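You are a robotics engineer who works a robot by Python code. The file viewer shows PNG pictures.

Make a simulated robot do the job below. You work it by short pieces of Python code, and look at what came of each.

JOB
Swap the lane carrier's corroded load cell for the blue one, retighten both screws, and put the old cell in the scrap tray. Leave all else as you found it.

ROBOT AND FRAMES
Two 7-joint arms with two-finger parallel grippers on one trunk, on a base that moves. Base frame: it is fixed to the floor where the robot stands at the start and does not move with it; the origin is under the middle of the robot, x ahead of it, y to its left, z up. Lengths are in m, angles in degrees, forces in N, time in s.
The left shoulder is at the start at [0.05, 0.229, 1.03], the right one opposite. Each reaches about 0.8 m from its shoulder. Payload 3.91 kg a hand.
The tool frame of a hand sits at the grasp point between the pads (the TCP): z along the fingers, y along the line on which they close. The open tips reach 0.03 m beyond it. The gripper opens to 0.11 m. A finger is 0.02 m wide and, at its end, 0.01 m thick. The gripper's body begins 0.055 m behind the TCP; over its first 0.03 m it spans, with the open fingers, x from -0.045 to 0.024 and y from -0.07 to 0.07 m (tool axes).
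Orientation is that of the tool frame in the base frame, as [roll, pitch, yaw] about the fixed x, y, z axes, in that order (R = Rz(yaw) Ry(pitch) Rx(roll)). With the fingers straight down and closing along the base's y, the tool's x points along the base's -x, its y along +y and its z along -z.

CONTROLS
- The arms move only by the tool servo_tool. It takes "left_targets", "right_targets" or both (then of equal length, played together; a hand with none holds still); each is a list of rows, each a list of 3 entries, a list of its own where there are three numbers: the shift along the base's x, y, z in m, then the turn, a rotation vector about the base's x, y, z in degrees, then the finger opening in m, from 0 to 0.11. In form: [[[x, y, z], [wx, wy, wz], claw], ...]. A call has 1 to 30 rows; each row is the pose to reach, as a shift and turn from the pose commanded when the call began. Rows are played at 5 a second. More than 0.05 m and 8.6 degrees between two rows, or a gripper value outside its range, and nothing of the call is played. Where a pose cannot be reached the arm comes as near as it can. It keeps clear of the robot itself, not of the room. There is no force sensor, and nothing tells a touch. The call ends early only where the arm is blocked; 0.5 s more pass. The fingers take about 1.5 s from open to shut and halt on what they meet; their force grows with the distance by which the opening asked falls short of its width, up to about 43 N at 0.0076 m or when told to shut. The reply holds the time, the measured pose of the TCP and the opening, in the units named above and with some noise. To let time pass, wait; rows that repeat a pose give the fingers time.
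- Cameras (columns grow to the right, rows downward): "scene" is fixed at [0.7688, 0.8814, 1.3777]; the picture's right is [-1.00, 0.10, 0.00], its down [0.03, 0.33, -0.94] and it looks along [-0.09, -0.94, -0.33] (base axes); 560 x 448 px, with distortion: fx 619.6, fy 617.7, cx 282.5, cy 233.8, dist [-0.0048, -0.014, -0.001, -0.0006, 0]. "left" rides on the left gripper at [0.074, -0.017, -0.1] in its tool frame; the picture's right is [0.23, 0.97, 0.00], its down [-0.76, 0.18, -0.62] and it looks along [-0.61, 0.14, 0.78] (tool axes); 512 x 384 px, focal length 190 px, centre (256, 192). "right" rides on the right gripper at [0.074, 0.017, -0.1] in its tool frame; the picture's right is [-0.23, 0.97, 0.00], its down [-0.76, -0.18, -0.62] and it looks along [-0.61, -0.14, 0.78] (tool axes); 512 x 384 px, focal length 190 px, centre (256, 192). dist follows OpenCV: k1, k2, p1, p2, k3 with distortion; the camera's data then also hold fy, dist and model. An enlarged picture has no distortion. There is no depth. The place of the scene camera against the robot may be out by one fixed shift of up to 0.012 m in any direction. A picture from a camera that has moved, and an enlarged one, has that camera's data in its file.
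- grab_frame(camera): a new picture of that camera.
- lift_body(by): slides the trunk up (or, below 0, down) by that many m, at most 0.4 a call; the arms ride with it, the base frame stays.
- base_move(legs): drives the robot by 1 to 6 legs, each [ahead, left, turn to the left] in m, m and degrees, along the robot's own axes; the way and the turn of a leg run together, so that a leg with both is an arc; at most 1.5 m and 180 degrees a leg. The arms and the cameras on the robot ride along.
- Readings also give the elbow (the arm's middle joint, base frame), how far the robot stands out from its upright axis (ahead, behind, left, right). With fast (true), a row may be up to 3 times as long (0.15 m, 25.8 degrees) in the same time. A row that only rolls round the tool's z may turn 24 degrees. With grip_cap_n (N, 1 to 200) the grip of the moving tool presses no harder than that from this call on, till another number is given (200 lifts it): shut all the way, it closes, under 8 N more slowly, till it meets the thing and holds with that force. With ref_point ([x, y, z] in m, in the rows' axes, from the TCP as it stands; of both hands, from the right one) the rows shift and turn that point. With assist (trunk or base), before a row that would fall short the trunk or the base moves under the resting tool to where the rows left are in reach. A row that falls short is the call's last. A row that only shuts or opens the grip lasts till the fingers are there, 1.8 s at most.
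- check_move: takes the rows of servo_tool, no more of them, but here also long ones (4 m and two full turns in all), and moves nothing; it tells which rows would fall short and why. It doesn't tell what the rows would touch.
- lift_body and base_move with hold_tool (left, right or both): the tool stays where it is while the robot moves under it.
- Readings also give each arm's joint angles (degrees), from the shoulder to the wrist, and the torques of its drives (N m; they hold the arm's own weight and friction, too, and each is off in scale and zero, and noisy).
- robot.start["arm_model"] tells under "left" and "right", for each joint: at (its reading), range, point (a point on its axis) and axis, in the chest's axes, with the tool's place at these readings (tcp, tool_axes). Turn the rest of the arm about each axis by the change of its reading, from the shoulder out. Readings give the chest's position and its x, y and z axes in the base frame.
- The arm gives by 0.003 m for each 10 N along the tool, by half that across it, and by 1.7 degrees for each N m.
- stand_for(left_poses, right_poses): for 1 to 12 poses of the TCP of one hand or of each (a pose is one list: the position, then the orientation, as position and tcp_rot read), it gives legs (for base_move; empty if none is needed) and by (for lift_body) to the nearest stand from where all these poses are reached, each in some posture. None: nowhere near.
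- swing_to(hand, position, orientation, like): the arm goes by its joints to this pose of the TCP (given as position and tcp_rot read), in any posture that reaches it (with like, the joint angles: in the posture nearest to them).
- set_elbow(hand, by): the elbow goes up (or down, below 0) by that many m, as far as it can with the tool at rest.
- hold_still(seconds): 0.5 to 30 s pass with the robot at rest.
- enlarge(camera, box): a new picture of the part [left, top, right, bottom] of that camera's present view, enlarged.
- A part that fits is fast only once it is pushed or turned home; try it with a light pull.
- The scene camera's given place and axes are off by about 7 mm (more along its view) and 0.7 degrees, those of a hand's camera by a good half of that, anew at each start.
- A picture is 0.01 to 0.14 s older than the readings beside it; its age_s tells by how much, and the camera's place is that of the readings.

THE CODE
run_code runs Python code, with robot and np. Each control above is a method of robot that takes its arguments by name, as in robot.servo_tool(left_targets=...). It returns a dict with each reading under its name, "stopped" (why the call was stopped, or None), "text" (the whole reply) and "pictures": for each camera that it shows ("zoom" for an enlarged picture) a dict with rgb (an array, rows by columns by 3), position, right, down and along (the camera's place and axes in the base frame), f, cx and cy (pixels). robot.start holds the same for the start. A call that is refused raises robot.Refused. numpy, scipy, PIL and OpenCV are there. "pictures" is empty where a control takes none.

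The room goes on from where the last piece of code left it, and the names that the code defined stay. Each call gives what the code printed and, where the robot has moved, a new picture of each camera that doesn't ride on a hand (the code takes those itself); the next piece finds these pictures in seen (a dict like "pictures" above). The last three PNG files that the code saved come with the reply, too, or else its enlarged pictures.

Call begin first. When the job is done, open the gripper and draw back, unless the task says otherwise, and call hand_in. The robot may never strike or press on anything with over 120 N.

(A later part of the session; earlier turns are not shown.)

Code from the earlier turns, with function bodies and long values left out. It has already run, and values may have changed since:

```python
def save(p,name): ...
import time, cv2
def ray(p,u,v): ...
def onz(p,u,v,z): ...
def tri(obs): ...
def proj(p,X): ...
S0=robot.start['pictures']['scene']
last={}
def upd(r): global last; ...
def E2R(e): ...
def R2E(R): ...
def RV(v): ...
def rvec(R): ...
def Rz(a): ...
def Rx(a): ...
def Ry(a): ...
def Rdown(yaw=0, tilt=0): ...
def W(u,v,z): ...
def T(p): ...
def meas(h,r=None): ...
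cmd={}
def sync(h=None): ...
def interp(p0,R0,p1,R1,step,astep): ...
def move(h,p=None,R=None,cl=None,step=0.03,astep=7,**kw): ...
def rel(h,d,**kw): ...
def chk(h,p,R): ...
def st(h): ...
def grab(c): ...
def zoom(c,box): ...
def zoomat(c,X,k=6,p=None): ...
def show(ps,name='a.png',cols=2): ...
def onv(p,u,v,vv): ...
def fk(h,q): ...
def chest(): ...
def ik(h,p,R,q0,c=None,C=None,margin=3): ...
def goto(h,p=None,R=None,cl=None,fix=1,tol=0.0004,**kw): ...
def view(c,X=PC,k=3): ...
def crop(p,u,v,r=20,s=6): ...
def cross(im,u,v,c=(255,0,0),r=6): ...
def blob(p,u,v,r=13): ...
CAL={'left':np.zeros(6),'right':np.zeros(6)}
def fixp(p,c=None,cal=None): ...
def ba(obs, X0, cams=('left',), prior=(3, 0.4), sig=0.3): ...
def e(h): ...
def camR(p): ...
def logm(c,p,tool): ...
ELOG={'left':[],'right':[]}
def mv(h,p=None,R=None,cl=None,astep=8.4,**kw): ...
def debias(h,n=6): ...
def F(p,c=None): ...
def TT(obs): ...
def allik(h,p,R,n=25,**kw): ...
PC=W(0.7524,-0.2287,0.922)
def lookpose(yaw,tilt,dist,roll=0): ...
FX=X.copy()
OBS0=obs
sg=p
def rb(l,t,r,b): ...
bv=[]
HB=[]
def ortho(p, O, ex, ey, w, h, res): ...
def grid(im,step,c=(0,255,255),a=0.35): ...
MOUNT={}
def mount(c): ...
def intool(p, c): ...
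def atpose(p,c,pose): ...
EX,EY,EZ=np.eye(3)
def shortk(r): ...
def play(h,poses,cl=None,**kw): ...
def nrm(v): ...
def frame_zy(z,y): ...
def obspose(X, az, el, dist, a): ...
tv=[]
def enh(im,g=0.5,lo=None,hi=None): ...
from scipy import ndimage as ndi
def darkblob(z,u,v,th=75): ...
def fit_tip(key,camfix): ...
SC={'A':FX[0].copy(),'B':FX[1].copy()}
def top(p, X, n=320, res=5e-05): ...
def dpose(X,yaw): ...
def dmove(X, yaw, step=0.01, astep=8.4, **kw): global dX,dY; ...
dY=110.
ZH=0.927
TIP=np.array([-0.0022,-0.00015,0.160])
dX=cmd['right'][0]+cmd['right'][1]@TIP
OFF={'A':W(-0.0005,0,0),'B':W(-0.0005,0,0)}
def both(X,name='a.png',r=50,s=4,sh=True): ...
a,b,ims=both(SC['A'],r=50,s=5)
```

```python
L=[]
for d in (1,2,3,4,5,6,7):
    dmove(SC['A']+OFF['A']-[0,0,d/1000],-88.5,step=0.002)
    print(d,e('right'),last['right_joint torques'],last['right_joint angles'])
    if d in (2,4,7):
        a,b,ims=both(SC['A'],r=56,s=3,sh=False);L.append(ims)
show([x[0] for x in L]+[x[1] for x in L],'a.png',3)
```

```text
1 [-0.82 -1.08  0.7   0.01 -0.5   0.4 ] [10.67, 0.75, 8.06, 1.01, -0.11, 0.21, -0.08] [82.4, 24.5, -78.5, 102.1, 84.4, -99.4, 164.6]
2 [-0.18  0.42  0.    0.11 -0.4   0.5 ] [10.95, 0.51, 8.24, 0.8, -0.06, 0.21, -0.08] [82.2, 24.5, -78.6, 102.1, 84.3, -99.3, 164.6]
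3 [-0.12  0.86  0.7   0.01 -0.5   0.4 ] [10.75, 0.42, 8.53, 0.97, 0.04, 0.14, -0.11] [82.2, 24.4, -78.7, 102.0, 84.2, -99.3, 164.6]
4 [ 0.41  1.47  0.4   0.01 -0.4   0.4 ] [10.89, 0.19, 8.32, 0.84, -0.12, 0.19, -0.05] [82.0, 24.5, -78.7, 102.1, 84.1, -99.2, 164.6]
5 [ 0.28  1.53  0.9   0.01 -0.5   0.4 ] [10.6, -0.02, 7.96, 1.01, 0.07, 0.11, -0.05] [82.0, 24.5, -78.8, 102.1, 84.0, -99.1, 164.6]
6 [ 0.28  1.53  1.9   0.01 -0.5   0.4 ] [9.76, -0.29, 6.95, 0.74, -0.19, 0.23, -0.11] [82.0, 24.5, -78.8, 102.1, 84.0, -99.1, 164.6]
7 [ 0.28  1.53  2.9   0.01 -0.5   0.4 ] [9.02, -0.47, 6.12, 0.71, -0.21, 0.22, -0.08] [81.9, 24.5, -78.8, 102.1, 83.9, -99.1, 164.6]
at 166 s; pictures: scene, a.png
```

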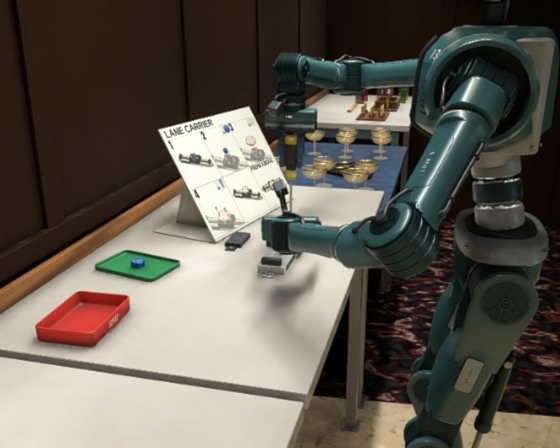

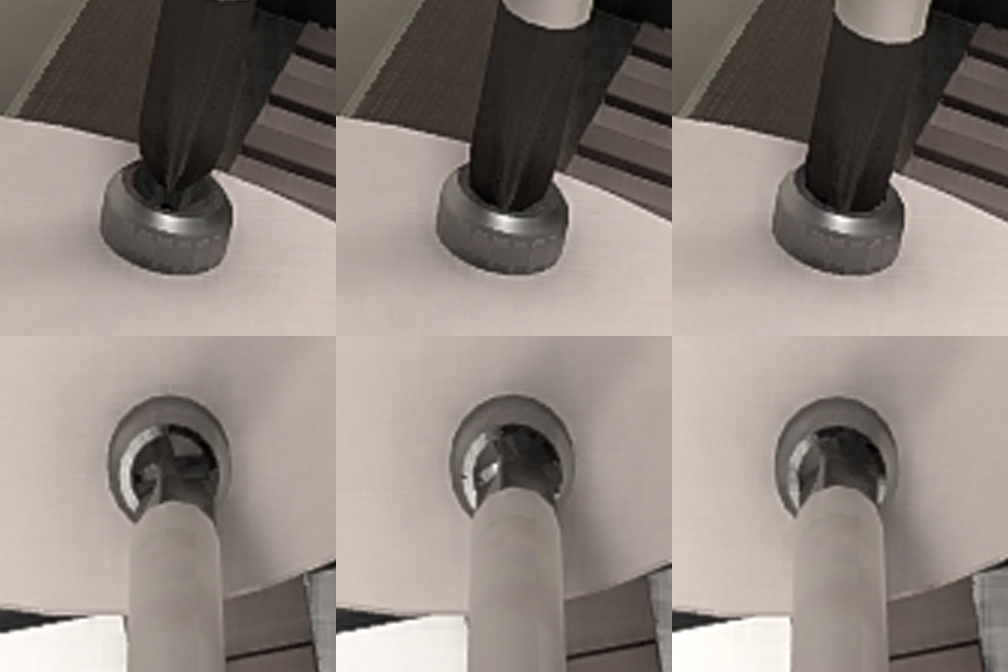

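```python
def tq(): return np.array(last['right_joint torques'])
dmove(SC['A']+OFF['A']-[0,0,0.0095],-88.5,step=0.002);print(e('right'),tq())
logA=[]
for k in range(1,21):
    dmove(dX,-88.5+2*k);print(2*k,e('right'),tq(),last['right_joint angles'][6]);logA.append((2*k,tq()[6]))
a,b,ims=both(SC['A'],r=56,s=4)
```

```text
[ 0.13  1.06  5.4   0.11 -0.5   0.4 ] [ 8.03  0.64  4.82  0.91 -0.18  0.19 -0.08]
2 [-0.32  0.45  6.1   0.32 -0.28 -0.  ] [ 7.53  1.1   3.88  0.77 -0.61  0.28 -0.15] 162.6
4 [-0.11 -0.25  5.4   0.36 -0.57 -0.  ] [ 8.22  0.53  4.66  0.59  0.22  0.27 -0.14] 160.9
6 [ 0.44 -0.08  5.4   0.24 -0.27 -0.2 ] [ 8.46 -0.5   4.38  0.74  0.23  0.19 -0.13] 158.9
8 [ 0.17  0.02  5.4   0.16 -0.38 -0.2 ] [ 7.75 -0.84  3.61  0.36 -0.19  0.33 -0.15] 157.0
10 [ 0.12  0.09  5.4   0.18 -0.37 -0.  ] [ 8.15 -0.64  3.81  0.71 -0.19  0.36 -0.12] 155.0
12 [-0.06  0.22  5.4   0.14 -0.58 -0.1 ] [ 8.05 -0.62  3.72  0.59 -0.19  0.34 -0.12] 153.0
14 [-0.38  1.05  6.1   0.01 -0.41 -0.1 ] [ 7.76 -0.3   3.58  0.86  0.08  0.29 -0.12] 151.0
16 [-0.65  1.16  6.1   0.02 -0.41 -0.1 ] [ 7.97 -0.64  4.02  0.58 -0.09  0.27 -0.15] 149.1
18 [-0.75  0.16  5.    0.13 -0.38  0.3 ] [ 7.53  0.85  4.12  0.69 -0.34  0.23 -0.11] 146.7
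20 [-0.93  0.31  5.    0.05 -0.41  0.2 ] [ 8.05 -0.67  3.78  0.69 -0.21  0.32 -0.14] 144.8
22 [-1.08  0.36  5.    0.11 -0.5   0.2 ] [ 8.01 -0.45  3.75  0.67 -0.21  0.35 -0.11] 143.0
24 [-0.51  0.77  5.   -0.09 -0.27  0.  ] [ 7.69 -0.25  3.84  0.82  0.05  0.28 -0.12] 141.0
26 [-0.69  0.29  5.    0.14 -0.27 -0.  ] [ 7.83  0.76  4.1   0.69 -0.33  0.19 -0.11] 139.0
28 [-0.58 -0.08  5.    0.28 -0.3  -0.  ] [ 7.48  0.76  4.09  0.6  -0.34  0.25 -0.12] 136.9
30 [-0.7  -0.12  5.    0.21 -0.34 -0.2 ] [ 8.05 -0.56  3.66  0.6  -0.26  0.34 -0.12] 135.1
32 [-0.76 -0.02  5.5   0.36 -0.36  0.1 ] [ 7.26  0.7   4.06  0.4   0.09  0.09 -0.1 ] 132.9
34 [-1.04 -0.2   5.5   0.29 -0.41 -0.1 ] [ 8.43 -0.63  4.85  0.43  0.03  0.2  -0.1 ] 131.1
36 [-0.37 -0.06  5.5   0.34 -0.12 -0.  ] [ 8.62 -0.65  4.68  0.81  0.15  0.17 -0.12] 129.0
38 [-0.44  0.05  5.5   0.19 -0.23  0.1 ] [ 8.1  -0.4   3.97  0.69 -0.33  0.32 -0.12] 126.8
40 [-0.47  0.06  5.5   0.27 -0.16  0.1 ] [ 8.75 -0.19  4.8   0.61 -0.32  0.36 -0.11] 124.9
at 177 s; pictures: scene, a.png
```

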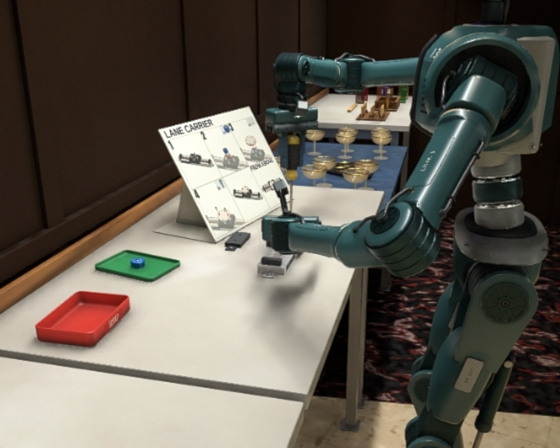

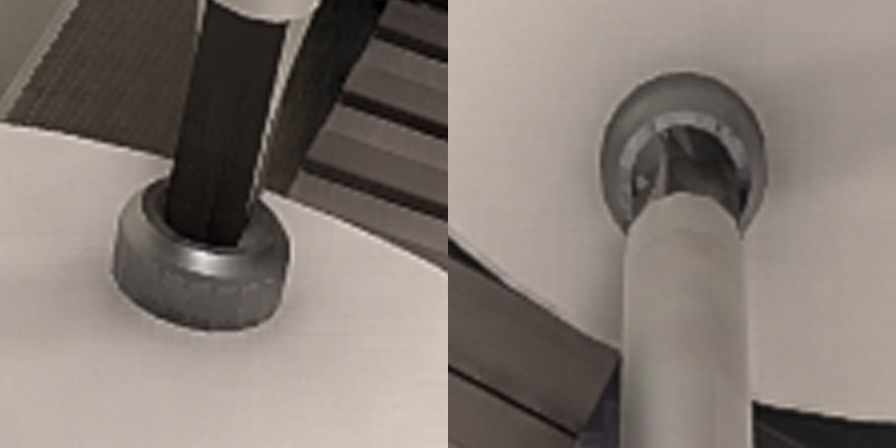

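```python
dmove(SC['A']+OFF['A']+[0,0,0.003],dY,step=0.003)
dmove(SC['A']+OFF['A']+[0,0,0.022],dY,step=0.01)
a,b,ims=both(SC['A'],r=56,s=4,sh=False)
show(ims+[grid(top(F(b),SC['A'],448,0.00004),50,a=0.2)],'a.png',3)
```

```text
at 179 s; pictures: scene, a.png
```

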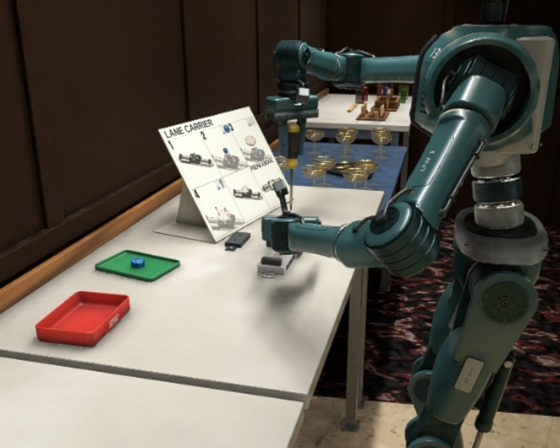

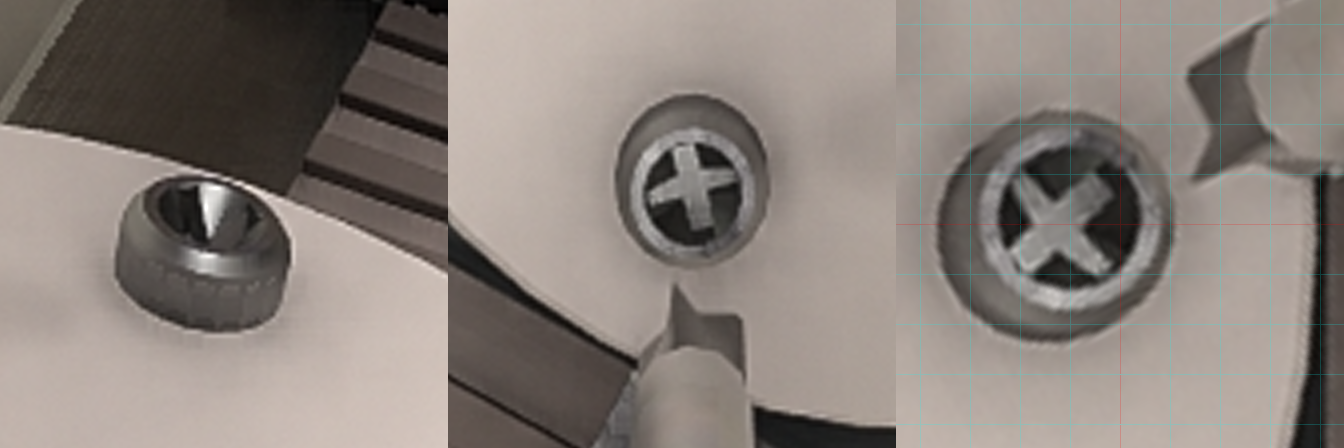

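```python
rise={'A':0.0,'B':0.0};turn={'A':37.,'B':0.}
def cen(s): return SC[s]+OFF[s]+[0,0,rise[s]]
def insert(s,yaw,press=0.007):
    C=cen(s)
    if dX[2]<C[2]+0.003: dmove([dX[0],dX[1],C[2]+0.004],dY,step=0.004)
    dmove(C+[0,0,0.004],yaw)
    t0=tq()
    dmove(C-[0,0,press],yaw,step=0.002)
    return e('right')[2],(tq()-t0)[2]
def stroke(s,y0,y1,pitch,press=0.007,lag=3,lift=0.018):
    ez,dt=insert(s,y0,press)
    sg=np.sign(y1-y0);dz=pitch*(y1-y0)/360
    dmove(dX+[0,0,dz],y1+sg*lag);e1=e('right');t1=tq()
    rise[s]+=dz;turn[s]+=y1-y0
    dmove(dX+[0,0,0.002],y1)
    dmove(cen(s)+[0,0,0.003],y1,step=0.003)
    dmove(cen(s)+[0,0,lift],y1)
    print(s,'turn',turn[s],'rise',round(rise[s]*1000,2),'| in: ez',ez,'dT3',round(dt,2),'| end',e1,'t3',t1[2],'t7',t1[6])
LREF=a
def snap(s,hold=None):
    a=view('left',SC[s]-[0,0,0.002],6);b=view('right',cen(s),6)
    u,v=proj(F(a),SC[s]-[0,0,0.001])
    return a,b,[crop(a,u,v,r=56,s=3),top(F(b),cen(s),336,0.00005)]
sn=[snap('A')]
stroke('A',-51.5,181.5,0.0008);sn.append(snap('A'))
stroke('A',-88.5,181.5,0.0008);sn.append(snap('A'))
show([x[2][0] for x in sn]+[x[2][1] for x in sn],'a.png',3)
```

```text
A turn 270.0 rise 0.52 | in: ez 2.5 dT3 -1.44 | end [-0.76 -0.26  2.58 -0.05 -0.61  0.3 ] t3 5.94 t7 -0.11
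A turn 540.0 rise 1.12 | in: ez 3.08 dT3 -2.5 | end [ 1.06 -1.21  3.18  0.03 -0.4   0.1 ] t3 6.12 t7 -0.09
at 208 s; pictures: scene, a.png
```

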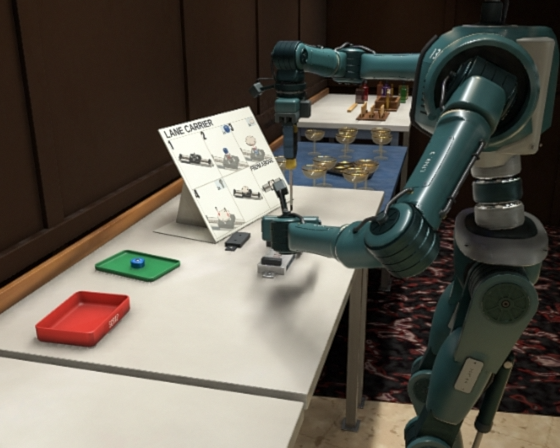

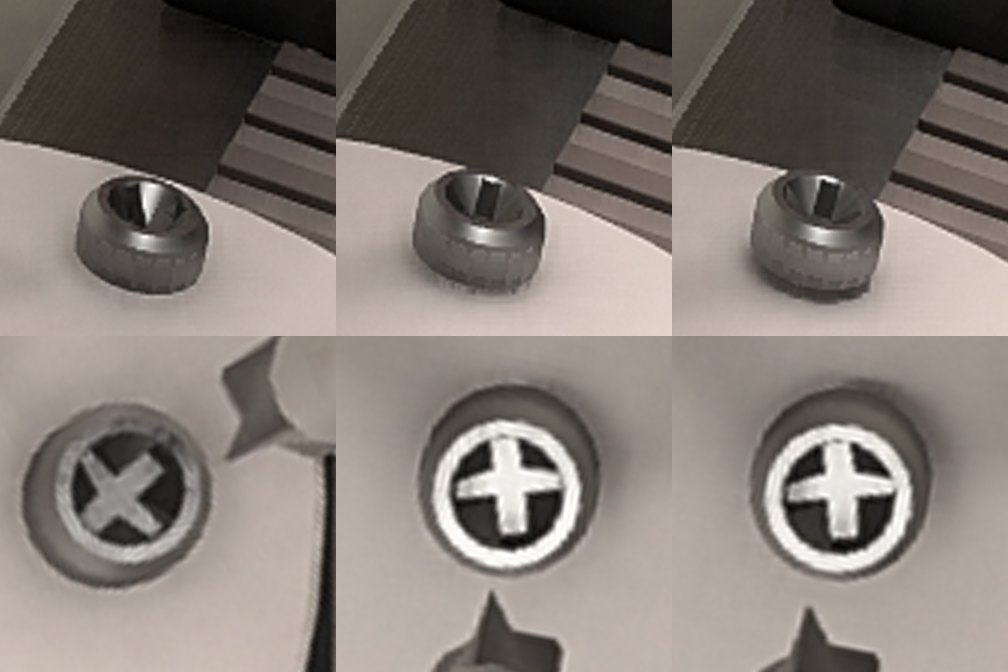

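```python
def gray(im): return cv2.cvtColor(np.asarray(im).astype('uint8'),cv2.COLOR_RGB2GRAY)
def match(im,tp):
    r=cv2.matchTemplate(gray(im),gray(tp),cv2.TM_CCOEFF_NORMED);_,mx,_,(x,y)=cv2.minMaxLoc(r)
    def sub(a,b,c): return 0.5*(a-c)/(a-2*b+c) if (a-2*b+c)!=0 else 0
    dx=sub(*r[y,x-1:x+2]) if 0<x<r.shape[1]-1 else 0;dy=sub(*r[y-1:y+2,x]) if 0<y<r.shape[0]-1 else 0
    return np.array([x+dx,y+dy]),mx
def side(p,X,w=300,h=420,res=0.0001):
    # upright view on the vertical plane through X facing the camera
    d=X-p['position'];d[2]=0;d=nrm(d);ex=np.cross(d,[0,0,1.])
    return ortho(p,X,ex,np.array([0,0,-1.]),w,h,res)
def pinoff(a):
    # shift of the picture from prediction, from the far pin hole
    q=F(a);u,v=proj(q,FX[3]-[0,0,0.0045]);uu,vv,_=blob(a,*darkc(a,u,v),r=22);return np.array([uu-u,vv-v])
def darkc(a,u,v,r=26):
    g=gray(a['rgb']).astype(float);u0,v0=max(int(u-r),0),max(int(v-r),0);w=g[v0:int(v+r),u0:int(u+r)]
    m=w<np.median(w)*0.7;ys,xs=np.nonzero(ndi.binary_fill_holes(m));return u0+xs.mean(),v0+ys.mean()
def sideview(a,s):
    q=F(a);u,v=proj(q,FX[3]-[0,0,0.0045]);uu,vv=darkc(a,u,v)
    q['cx']=q['cx']+uu-u;q['cy']=q['cy']+vv-v
    return side(q,SC[s]-[0,0,0.0045]+[0,0,0.003],w=200,h=340)
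SV=[sideview(x[0],'A') for x in sn]
for i in range(3):
    stroke('A',-88.5,181.5,0.0009);sn.append(snap('A'));SV.append(sideview(sn[-1][0],'A'))
tp=SV[1][160:235,55:145]
print([(match(x,tp)[0]/10).round(2).tolist() for x in SV])
show([grid(x,20,a=0.2) for x in SV],'a.png',6);show([x[2][1] for x in sn[-3:]],'b.png',3)
```

```text
A turn 810.0 rise 1.79 | in: ez 2.58 dT3 -2.52 | end [-0.76 -0.26  3.71  0.02 -0.3   0.3 ] t3 5.4 t7 -0.11
A turn 1080.0 rise 2.47 | in: ez 3.11 dT3 -1.53 | end [ 0.05  0.14  3.03 -0.18 -0.22  0.3 ] t3 6.36 t7 -0.07
A turn 1350.0 rise 3.14 | in: ez 3.93 dT3 -2.64 | end [-0.57 -0.19  2.46 -0.16 -0.51  0.6 ] t3 6.6 t7 -0.01
[[5.519999980926514, 16.469999313354492], [5.5, 16.0], [5.429999828338623, 15.399999618530273], [5.510000228881836, 14.800000190734863], [5.460000038146973, 14.1899995803833], [5.460000038146973, 13.5600004196167]]
at 264 s; pictures: scene, a.png, b.png
```

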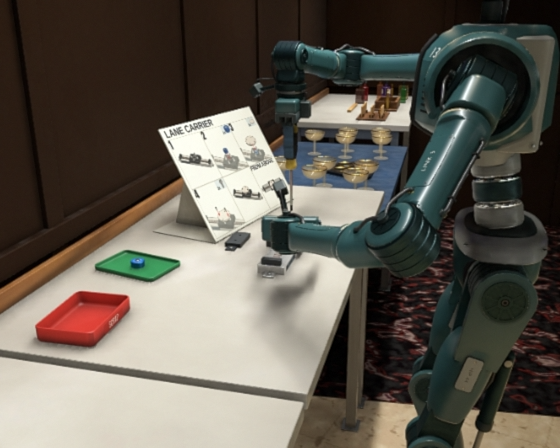

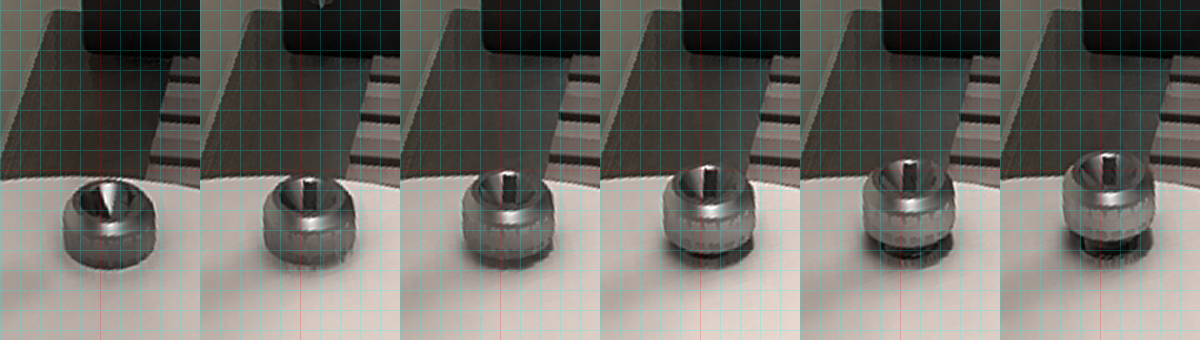

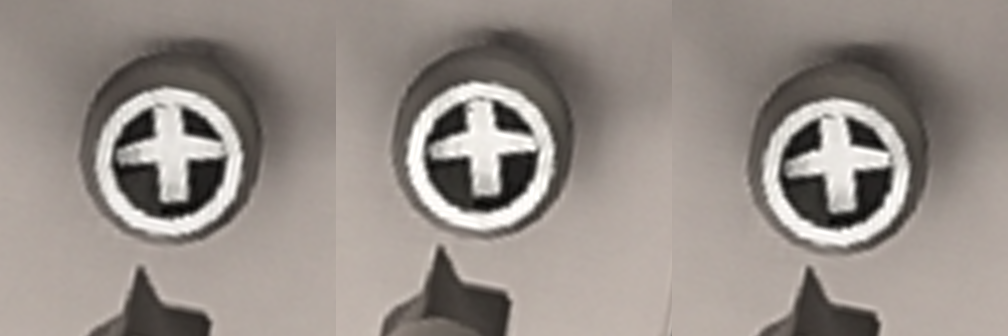

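```python
PITCH=0.0008
rise['A']=turn['A']/360*PITCH
def mrise(sv,tp,y0): 
    xy,mx=match(sv,tp);return (y0-xy[1])/10,xy[0]/10,mx
tpA=SV[-1][146:215,60:155].copy();yA=146+rise['A']*1e4
def unscrew(s,tp,y0,n):
    out=[]
    for i in range(n):
        stroke(s,-88.5,181.5,PITCH,press=0.0065);x=snap(s);sv=sideview(x[0],s);out.append((sv,x[2][1]))
        m=mrise(sv,tp,y0);print('   measured',np.round(m,2))
        if abs(m[0]-rise[s]*1000)>0.3 or m[2]<0.7: print('no longer following');break
    show([grid(o[0],20,a=0.15) for o in out[-6:]],'a.png',6);show([o[1] for o in out[-3:]],'b.png',3)
    return out
oA=unscrew('A',tpA,yA,6)
```

```text
A turn 1620.0 rise 3.6 | in: ez 3.2 dT3 -2.42 | end [ 0.36 -1.03  2.4  -0.17 -0.41  0.3 ] t3 6.01 t7 -0.11
   measured [3.58 5.99 0.94]
A turn 1890.0 rise 4.2 | in: ez 1.8 dT3 -1.83 | end [-1.   -1.08  2.4   0.02 -0.3   0.3 ] t3 5.94 t7 -0.11
   measured [4.19 6.2  0.93]
A turn 2160.0 rise 4.8 | in: ez 3.2 dT3 -1.36 | end [-1.24 -0.1   1.4  -0.27 -0.32  0.6 ] t3 6.78 t7 -0.09
   measured [4.01 6.44 0.86]
no longer following
at 319 s; pictures: scene, a.png, b.png
```

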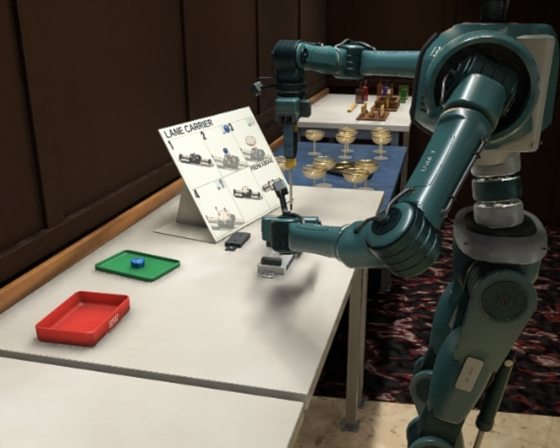

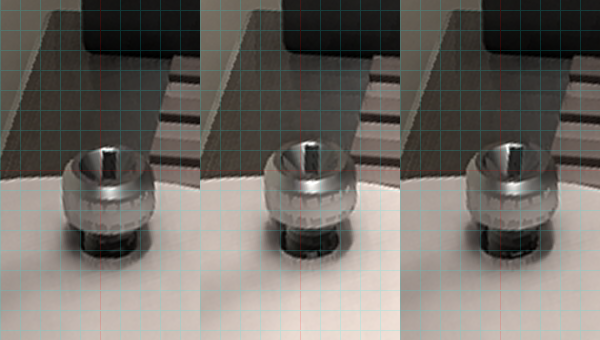

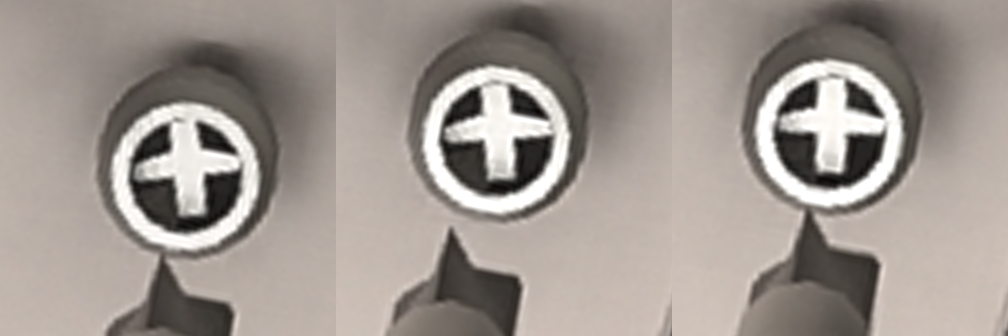

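```python
rise['A']=0.004
dmove(SC['B']+OFF['B']+[0,0,0.022],dY)
snB=[snap('B')];SVB=[sideview(snB[0][0],'B')] if True else []
dmove(SC['B']+OFF['B']+[0,0,0.008],-88.5)
dmove(SC['B']+OFF['B']+[0,0,0.0],-88.5,step=0.002)
a,b,ims=both(SC['B'],r=50,s=5)
show([snB[0][0],grid(SVB[0],20,a=0.15),snB[0][2][1]],'b.png',3)
```

```text
at 329 s; pictures: scene, a.png, b.png
```

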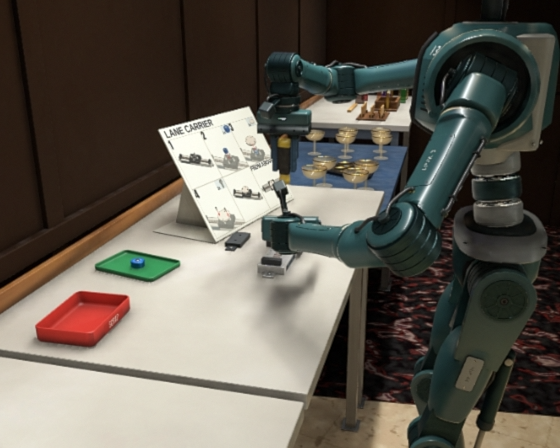

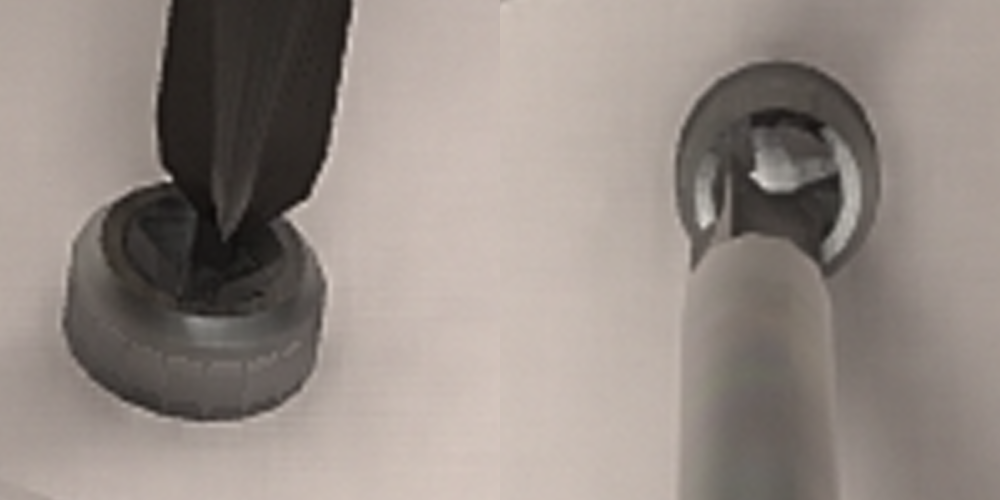

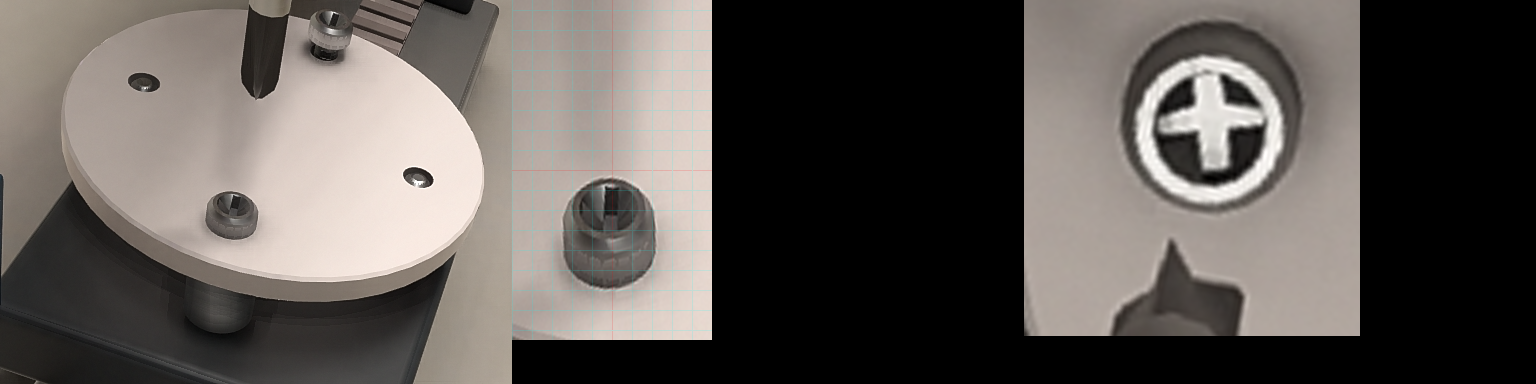

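```python
OFF['B']=W(0.0005,0,0)
tpB=SVB[0][176:262,50:145].copy();yB=176
stroke('B',-88.5,181.5,PITCH,press=0.008);x=snap('B');sv=sideview(x[0],'B');print(mrise(sv,tpB,yB))
oB=unscrew('B',tpB,yB,7)
```

```text
B turn 270.0 rise 0.6 | in: ez 2.7 dT3 -2.74 | end [-0.4   0.74  4.6  -0.38 -0.23  0.1 ] t3 5.67 t7 -0.12
(np.float32(0.5139511), np.float32(5.03564), 0.9865890145301819)
B turn 540.0 rise 1.2 | in: ez 2.6 dT3 -1.7 | end [-1.52 -0.6   2.1   0.02 -0.3   0.2 ] t3 6.83 t7 -0.12
   measured [1.1  4.99 0.98]
B turn 810.0 rise 1.8 | in: ez 1.7 dT3 -1.7 | end [-0.94 -1.35  2.7   0.02 -0.3   0.  ] t3 6.69 t7 -0.12
   measured [1.9  4.95 0.97]
B turn 1080.0 rise 2.4 | in: ez 2.3 dT3 -1.7 | end [-0.03 -0.93  2.9  -0.08 -0.21  0.4 ] t3 5.71 t7 -0.1
   measured [2.52 4.93 0.96]
B turn 1350.0 rise 3.0 | in: ez 2.0 dT3 -1.67 | end [-0.49  0.39  2.5  -0.41  0.07  0.2 ] t3 6.98 t7 -0.11
   measured [2.92 4.99 0.96]
B turn 1620.0 rise 3.6 | in: ez 3.0 dT3 -0.86 | end [ 0.45  0.72  2.7  -0.19 -0.12  0.2 ] t3 6.58 t7 -0.12
   measured [3.48 5.   0.95]
B turn 1890.0 rise 4.2 | in: ez 3.6 dT3 -1.35 | end [-0.29 -0.49  1.   -0.2  -0.02  0.4 ] t3 6.64 t7 -0.09
   measured [3.82 5.23 0.95]
no longer following
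at 453 s; pictures: scene, a.png, b.png
```

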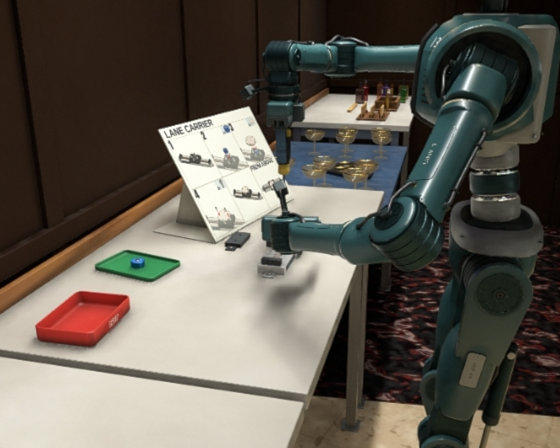

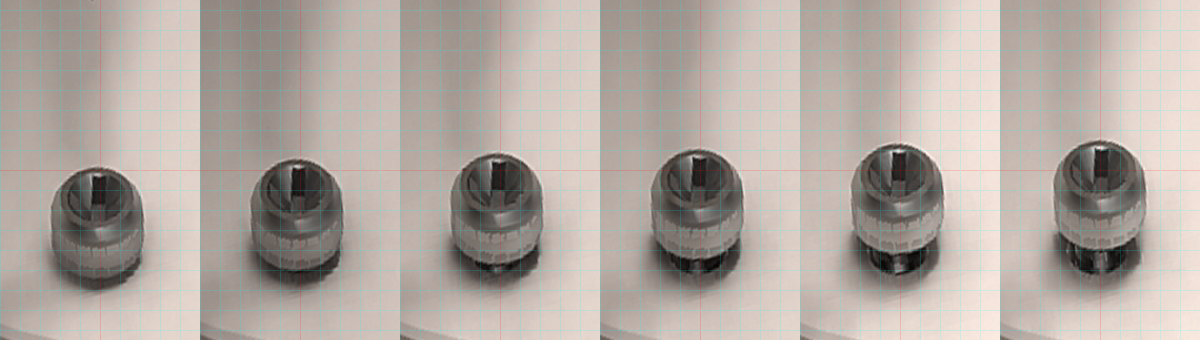

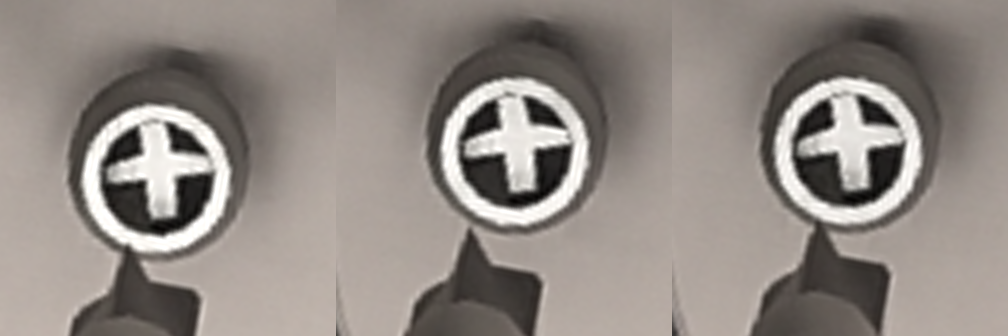

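```python
rise['B']=0.0039
stroke('B',-88.5,181.5,0.0,press=0.0065);x=snap('B');sv=sideview(x[0],'B');print(mrise(sv,tpB,yB))
rise['B']=0.004
dmove(dX+[0,0,0.04],dY)
dmove(W(0.72,-0.42,1.02),20,step=0.025)
st('right')
a=view('left',PC,5); show([a,grid(sv,20,a=0.15)],'a.png')
```

```text
B turn 2160.0 rise 3.9 | in: ez 1.8 dT3 -2.61 | end [-1.23 -0.5   2.4  -0.28 -0.22  0.5 ] t3 6.3 t7 -0.1
(np.float32(4.1826158), np.float32(4.788785), 0.9412491321563721)
right T [ 0.7173 -0.4221  1.1815] err mm [-1.019  -1.2563  1.5   ] rot err [ 0.3 -0.2  0.2] gap 0.0287 q [101.9, 55.5, -86.4, 116.1, 102.1, -98.7, 41.7]
at 477 s; pictures: scene, a.png
```

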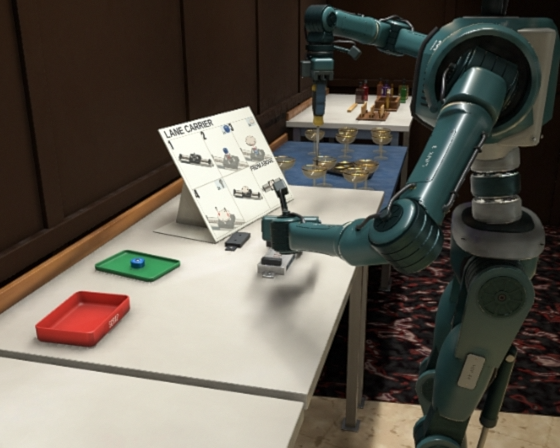

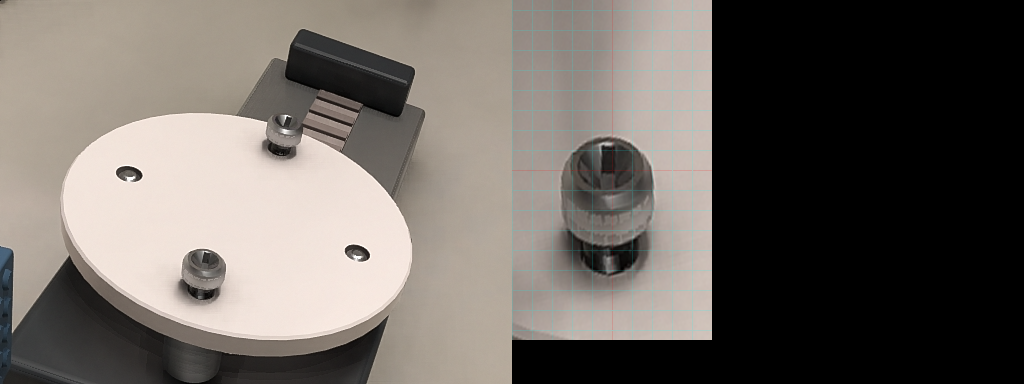

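```python
LOBS=(cmd['left'][0].copy(),cmd['left'][1].copy())
mv('left',LOBS[0]+W(0,0.03,0.09),cl=0.05)
mv('left',W(0.74,-0.14,1.04),Rdown(60));st('left')
mv('left',W(0.7526,-0.1978,1.0),Rdown(0),cl=0.02);st('left')
ELOG['left'].clear()
for d in (0.995,0.99,0.985,0.98,0.975,0.97): mv('left',W(0.7526,-0.1978,d))
debias('left');mv('left',W(0.7526,-0.1978,0.97));st('left')
a=view('left',SC['B']+[0,0,0.008],5)
im=grid(ortho(intool(a,'left'),np.array([0,0,0.03]),EY,-EX,500,400,0.0001),50)
sc=zoom('scene',[242,185,335,260])
show([a,im,sc])
```

```text
left T [ 0.7387 -0.1407  1.0393] err mm [-1.4407 -0.2872 -0.7   ] rot err [ 0.38 -0.6  -0.  ] gap 0.0501 q [80.7, 26.1, -89.0, 104.0, -99.3, 89.3, -42.3]
left T [ 0.7527 -0.1979  1.    ] err mm [ 0.0712 -0.171   0.    ] rot err [ 0.  -0.  -0.1] gap 0.0205 q [79.5, 14.7, -94.2, 92.0, -100.6, 83.6, -102.0]
debias left 6 [ 0.24 -0.72  0.25  0.    0.    0.1 ] [1.15 0.39 0.73 0.   0.   0.  ]
left T [ 0.753  -0.1975  0.971 ] err mm [0.4712 0.129  1.    ] rot err [-0.  0.  0.] gap 0.0205 q [76.8, 14.3, -96.1, 90.1, -103.1, 80.8, -102.5]
at 487 s; pictures: scene, a.png
```

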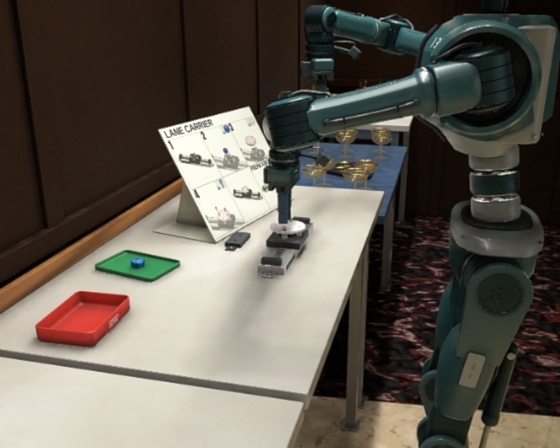

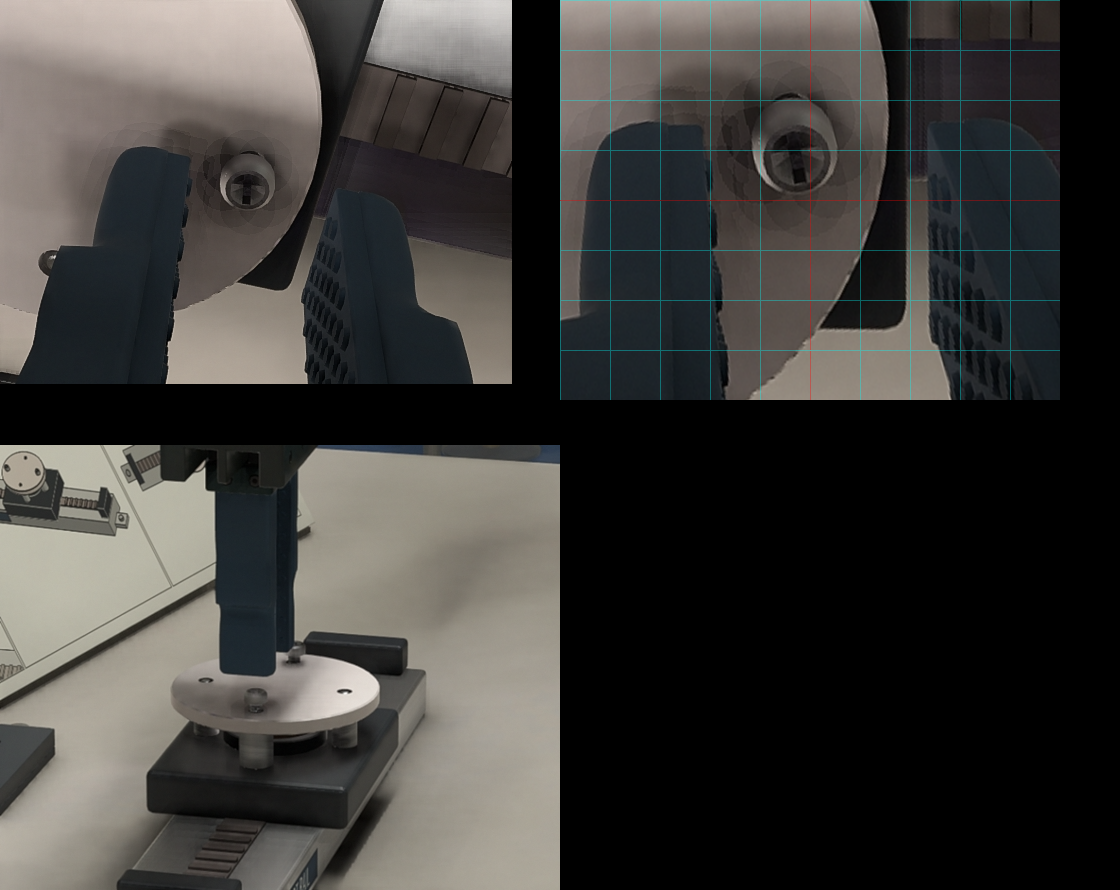

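```python
obsL=[o for o in OBS0 if o[0]['cam']=='left' and o[1]>1]
obsR=[o for o in OBS0 if o[0]['cam']=='right' and o[1]>1]
extra=[]
for z in [sn[0][0],sn[2][0],sn[4][0],snB[0][0]]:
    for j in (2,3):
        u,v=proj(F(z),FX[j]-[0,0,0.0045])
        if 30<u<480 and 30<v<372:
            uu,vv=darkc(z,u,v);extra.append((z,j,uu,vv,1));print(j,round(uu,1),round(vv,1))
def rs(ob): return [(p,j-2,u,v,w) for p,j,u,v,w in ob]
for name,ob,cams in (('L',obsL+extra,('left',)),('R',obsR,('right',)),('LR',obsL+extra+obsR,('left','right'))):
    c_,X_,res,sd=ba(rs(ob),FX[2:],cams=cams,sig=0.9)
    print(name,c_.round(2),[T(x) for x in X_],'rms',res.std().round(2),sd[-3:].round(2))
    if name=='L': cL,XL=c_[0],X_
print(res.reshape(-1,2).T.round(1))
```

```text
2 333.1 344.8
3 58.7 249.6
2 332.6 345.9
3 58.4 250.9
2 333.3 344.7
3 58.7 249.6
2 417.9 176.3
3 143.5 81.6
L [[ 0.57 -2.13  1.69  0.11  0.47 -0.29]] [array([ 0.7245, -0.2284,  0.9196]), array([ 0.7811, -0.2288,  0.9195])] rms 0.49 [0.49 0.44 0.54]
R [[-1.15  1.38  1.38 -0.28  0.22  0.21]] [array([ 0.7243, -0.2272,  0.9218]), array([ 0.781 , -0.2276,  0.922 ])] rms 0.46 [0.53 0.4  1.04]
LR [[ 0.71 -2.06  1.95  0.12  0.44 -0.29]
 [-1.06  0.46  2.88 -0.22  0.18  0.16]] [array([ 0.7245, -0.2277,  0.9202]), array([ 0.781 , -0.2281,  0.9202])] rms 0.65 [0.35 0.29 0.46]
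[[ 0.1  0.1  0.8  0.6 -0.3 -0.4 -0.8 -0.7 -1.1 -1.   0.1  0.5 -1.2 -1.2
   0.7  0.5  0.7  0.4  0.7  0.5  0.6  0.4  0.4  0.5  0.2 -0.3 -0.4 -1.1
  -0.7 -0.5  0.5  0.4  1.5  1.1 -0.7 -0.6 -0.2 -0.1]
 [-0.   0.3 -0.2 -0.5  0.7  0.7  1.1  1.3 -0.3 -0.5 -0.8 -1.   0.1  0.3
   0.  -0.1 -0.4 -0.7  0.1 -0.1  0.2 -0.1  1.   0.7  0.6  0.2 -0.4 -0.4
  -0.4 -0.9  0.7  0.6  0.5  0.7 -1.2 -1.2 -0.2 -0.3]]
at 487 s; pictures: none, as the robot has not moved
```

```python
CALold=CAL['left'].copy();CAL['left']=cL.copy()
PINS=XL.copy();ZP=0.9195
SL={'A':W(0.7526,-0.2587,ZP),'B':W(0.7530,-0.1984,ZP)}
def tool_top(a,z,n=(500,400),res=0.0001,c=(0,0)):
    # view on the tool plane z; up = tool +x (toward the camera), right = tool +y
    return grid(ortho(intool(a,'left'),np.array([c[0],c[1],z]),EY,-EX,n[0],n[1],res),0.002/res if res<0.00008 else 0.005/res,a=0.25)
def scz(X,k=6): return zoomat('scene',X,k,S0)
mv('left',SL['B']+[0,0,0.040],step=0.004)
mv('left',SL['B']+[0,0,0.033],step=0.003);st('left')
a=view('left',SL['B']+[0,0,0.008],6)
show([a,tool_top(a,0.033-0.0085,res=0.00007),scz(SL['B'])])
```

```text
left T [ 0.7526 -0.1984  0.9535] err mm [-0.4081  0.1274  1.    ] rot err [-0.  0.  0.] gap 0.0205 q [75.2, 13.7, -97.2, 88.4, -104.4, 79.1, -103.1]
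at 489 s; pictures: scene, a.png
```

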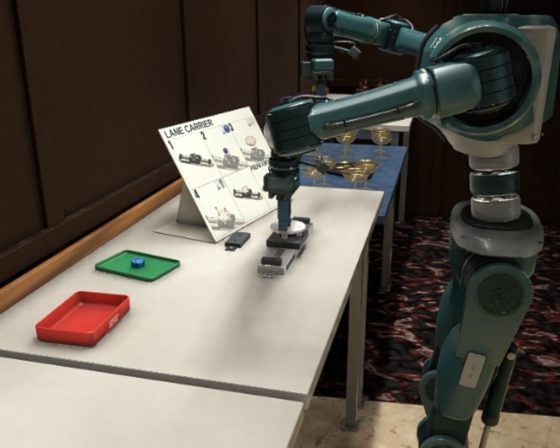

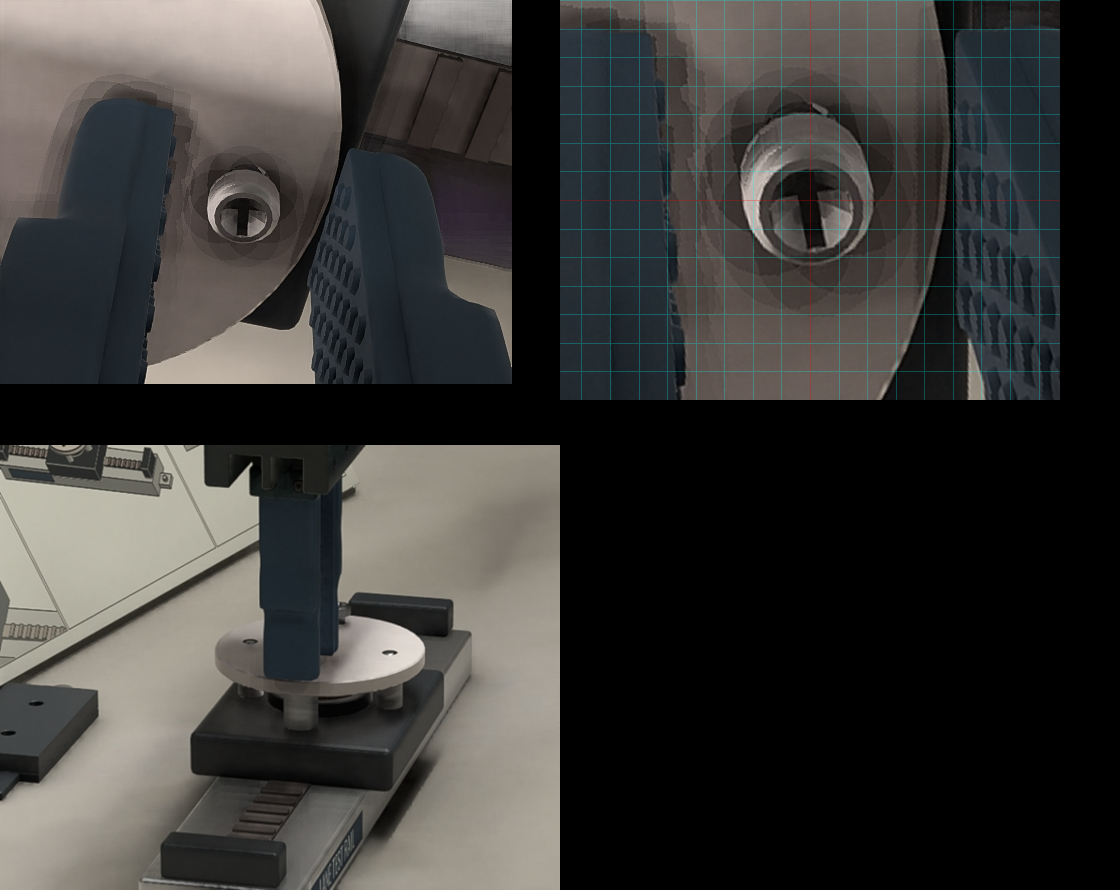

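```python
mv('left',cl=0.013);mv('left',cl=0.0,grip_cap_n=12);upd(robot.hold_still(seconds=0.8));st('left')
GP={'B':cmd['left'][0].copy()}
a0=view('left',SL['B']+[0,0,0.008],6)
rel('left',[0,0,0.003],step=0.001);st('left')
a1=view('left',SL['B']+[0,0,0.011],6)
show([tool_top(a0,0.0245,res=0.00007),tool_top(a1,0.0245,res=0.00007)])
```

```text
left T [ 0.7526 -0.1983  0.9534] err mm [-0.3081  0.2274  0.9   ] rot err [-0.  0.  0.] gap 0.008 q [75.2, 13.7, -97.2, 88.4, -104.4, 79.1, -103.1]
left T [ 0.7523 -0.1987  0.9562] err mm [-0.8081 -0.0726  0.7   ] rot err [-0.  0.  0.] gap 0.008 q [75.5, 13.8, -97.0, 88.7, -104.2, 79.5, -103.0]
at 492 s; pictures: scene, a.png
```

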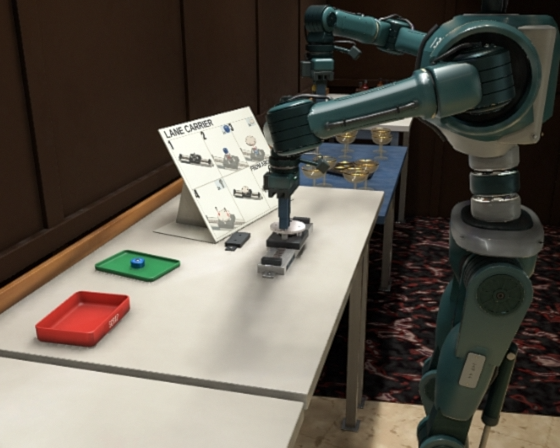

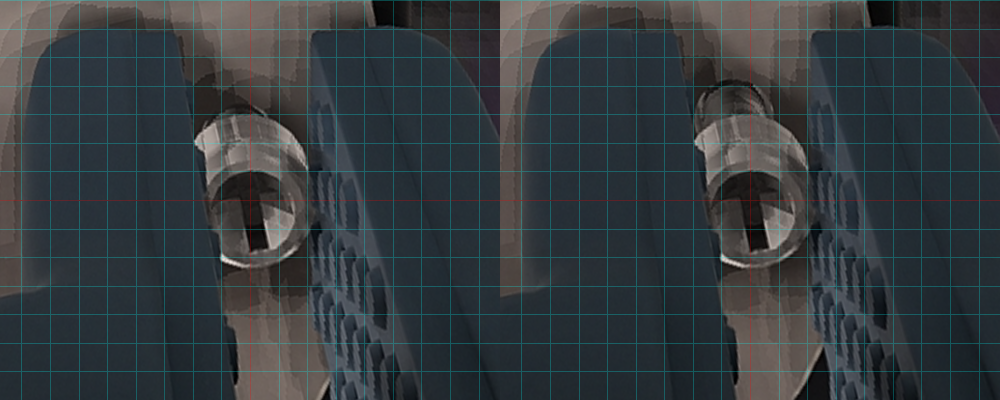

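```python
rel('left',[0,0,0.012],step=0.002);rel('left',[0,0,0.012],step=0.004);st('left')
a1=view('left',cmd['left'][0]-[0,0,0.04],6)
sc=scz(SL['B']+[0,0,0.02])
show([a1,tool_top(a1,0.0245,res=0.0001,c=(0.01,0)),sc,grid(side(sc,SL['B']+[0,0,0.02],400,445,0.00015),5/0.15,a=0.2)])
```

```text
left T [ 0.7522 -0.1991  0.9819] err mm [-1.0081 -0.3726  2.4   ] rot err [-0.03 -0.09  0.  ] gap 0.008 q [77.7, 14.4, -95.5, 90.9, -102.2, 81.7, -102.2]
at 495 s; pictures: scene, a.png
```

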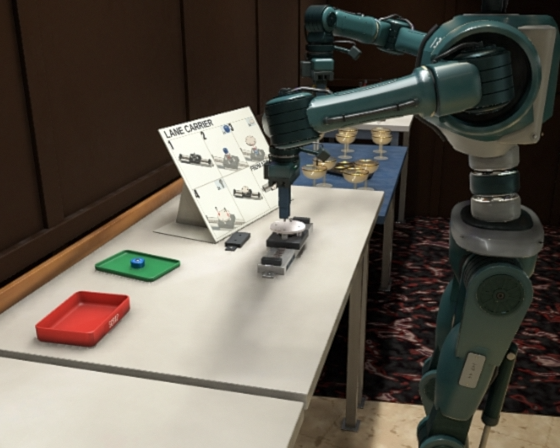

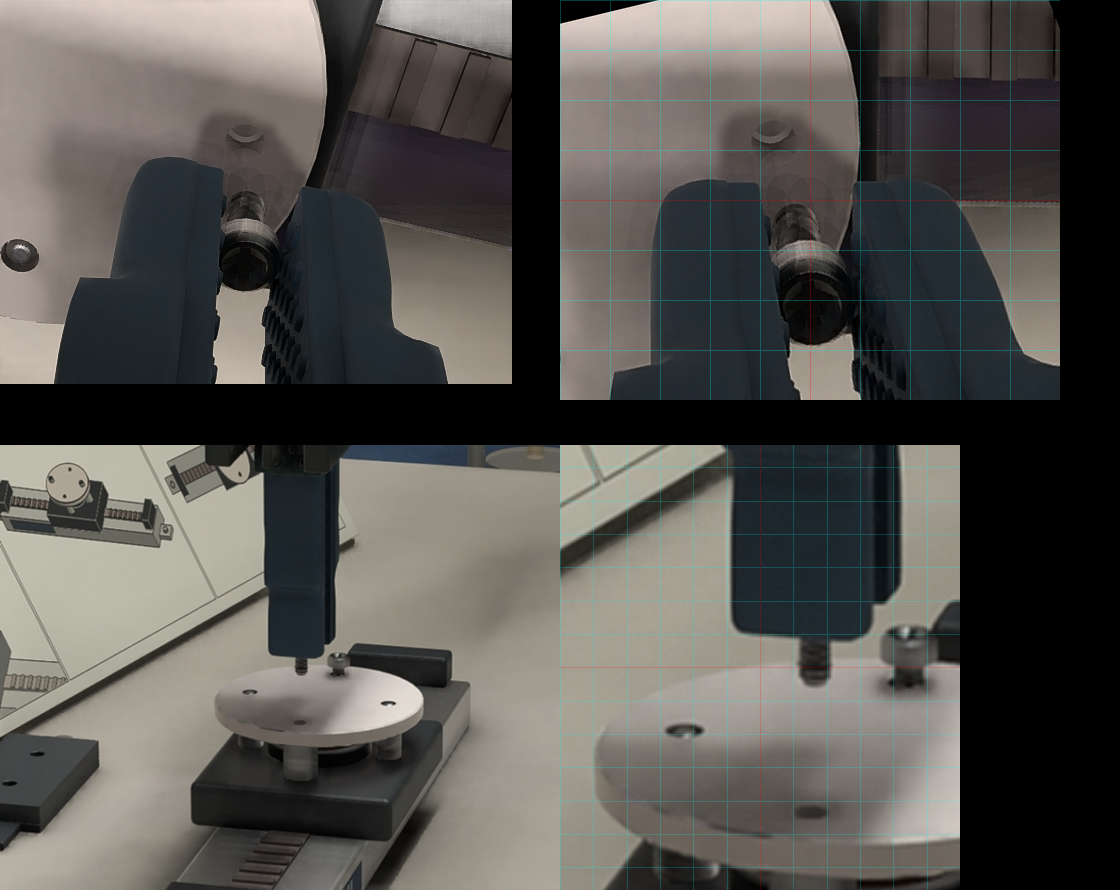

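```python
sgf=F(sg,'right')
TT([(S0,159,130),(sgf,512-183,384-187)]);TT([(S0,250,107),(sgf,512-411,384-149)])
print(T(onz(F(bv[0]),0,300,0.868)),T(onz(F(bv[0]),376,303,0.868)))
ZB=0.8705
HL={'A':HB[0]+W(0.0003,-0.0005,0),'B':HB[1]+W(0.0003,-0.0005,0)}
for k in HL: HL[k][2]=ZB
rel('left',[0,0,0.01])
mv('left',np.r_[HL['B'][:2],cmd['left'][0][2]]-W(0.02,0,0),step=0.02)
mv('left',HL['B']+[0,0,0.041+0.03],step=0.015)
mv('left',HL['B']+[0,0,0.041+0.012],step=0.005);st('left')
a1=view('left',cmd['left'][0]-[0,0,0.045],6)
sc=scz(HL['B']+[0,0,0.02])
show([a1,tool_top(a1,0.053,res=0.0001),sc,tool_top(a1,0.041,res=0.0001)])
```

```text
[ 1.0622 -0.2569  1.1261] [4.85 4.85]
[ 0.9547 -0.6452  1.1277] [2.06 2.06]
[ 0.8986 -0.3413  0.868 ] [ 0.9284 -0.2223  0.868 ]
left T [ 0.8828 -0.2324  0.9228] err mm [-0.0985 -0.2303 -0.7   ] rot err [-0.07 -0.19  0.  ] gap 0.008 q [72.7, -10.5, -94.2, 31.6, -98.3, 75.0, -136.3]
at 500 s; pictures: scene, a.png
```

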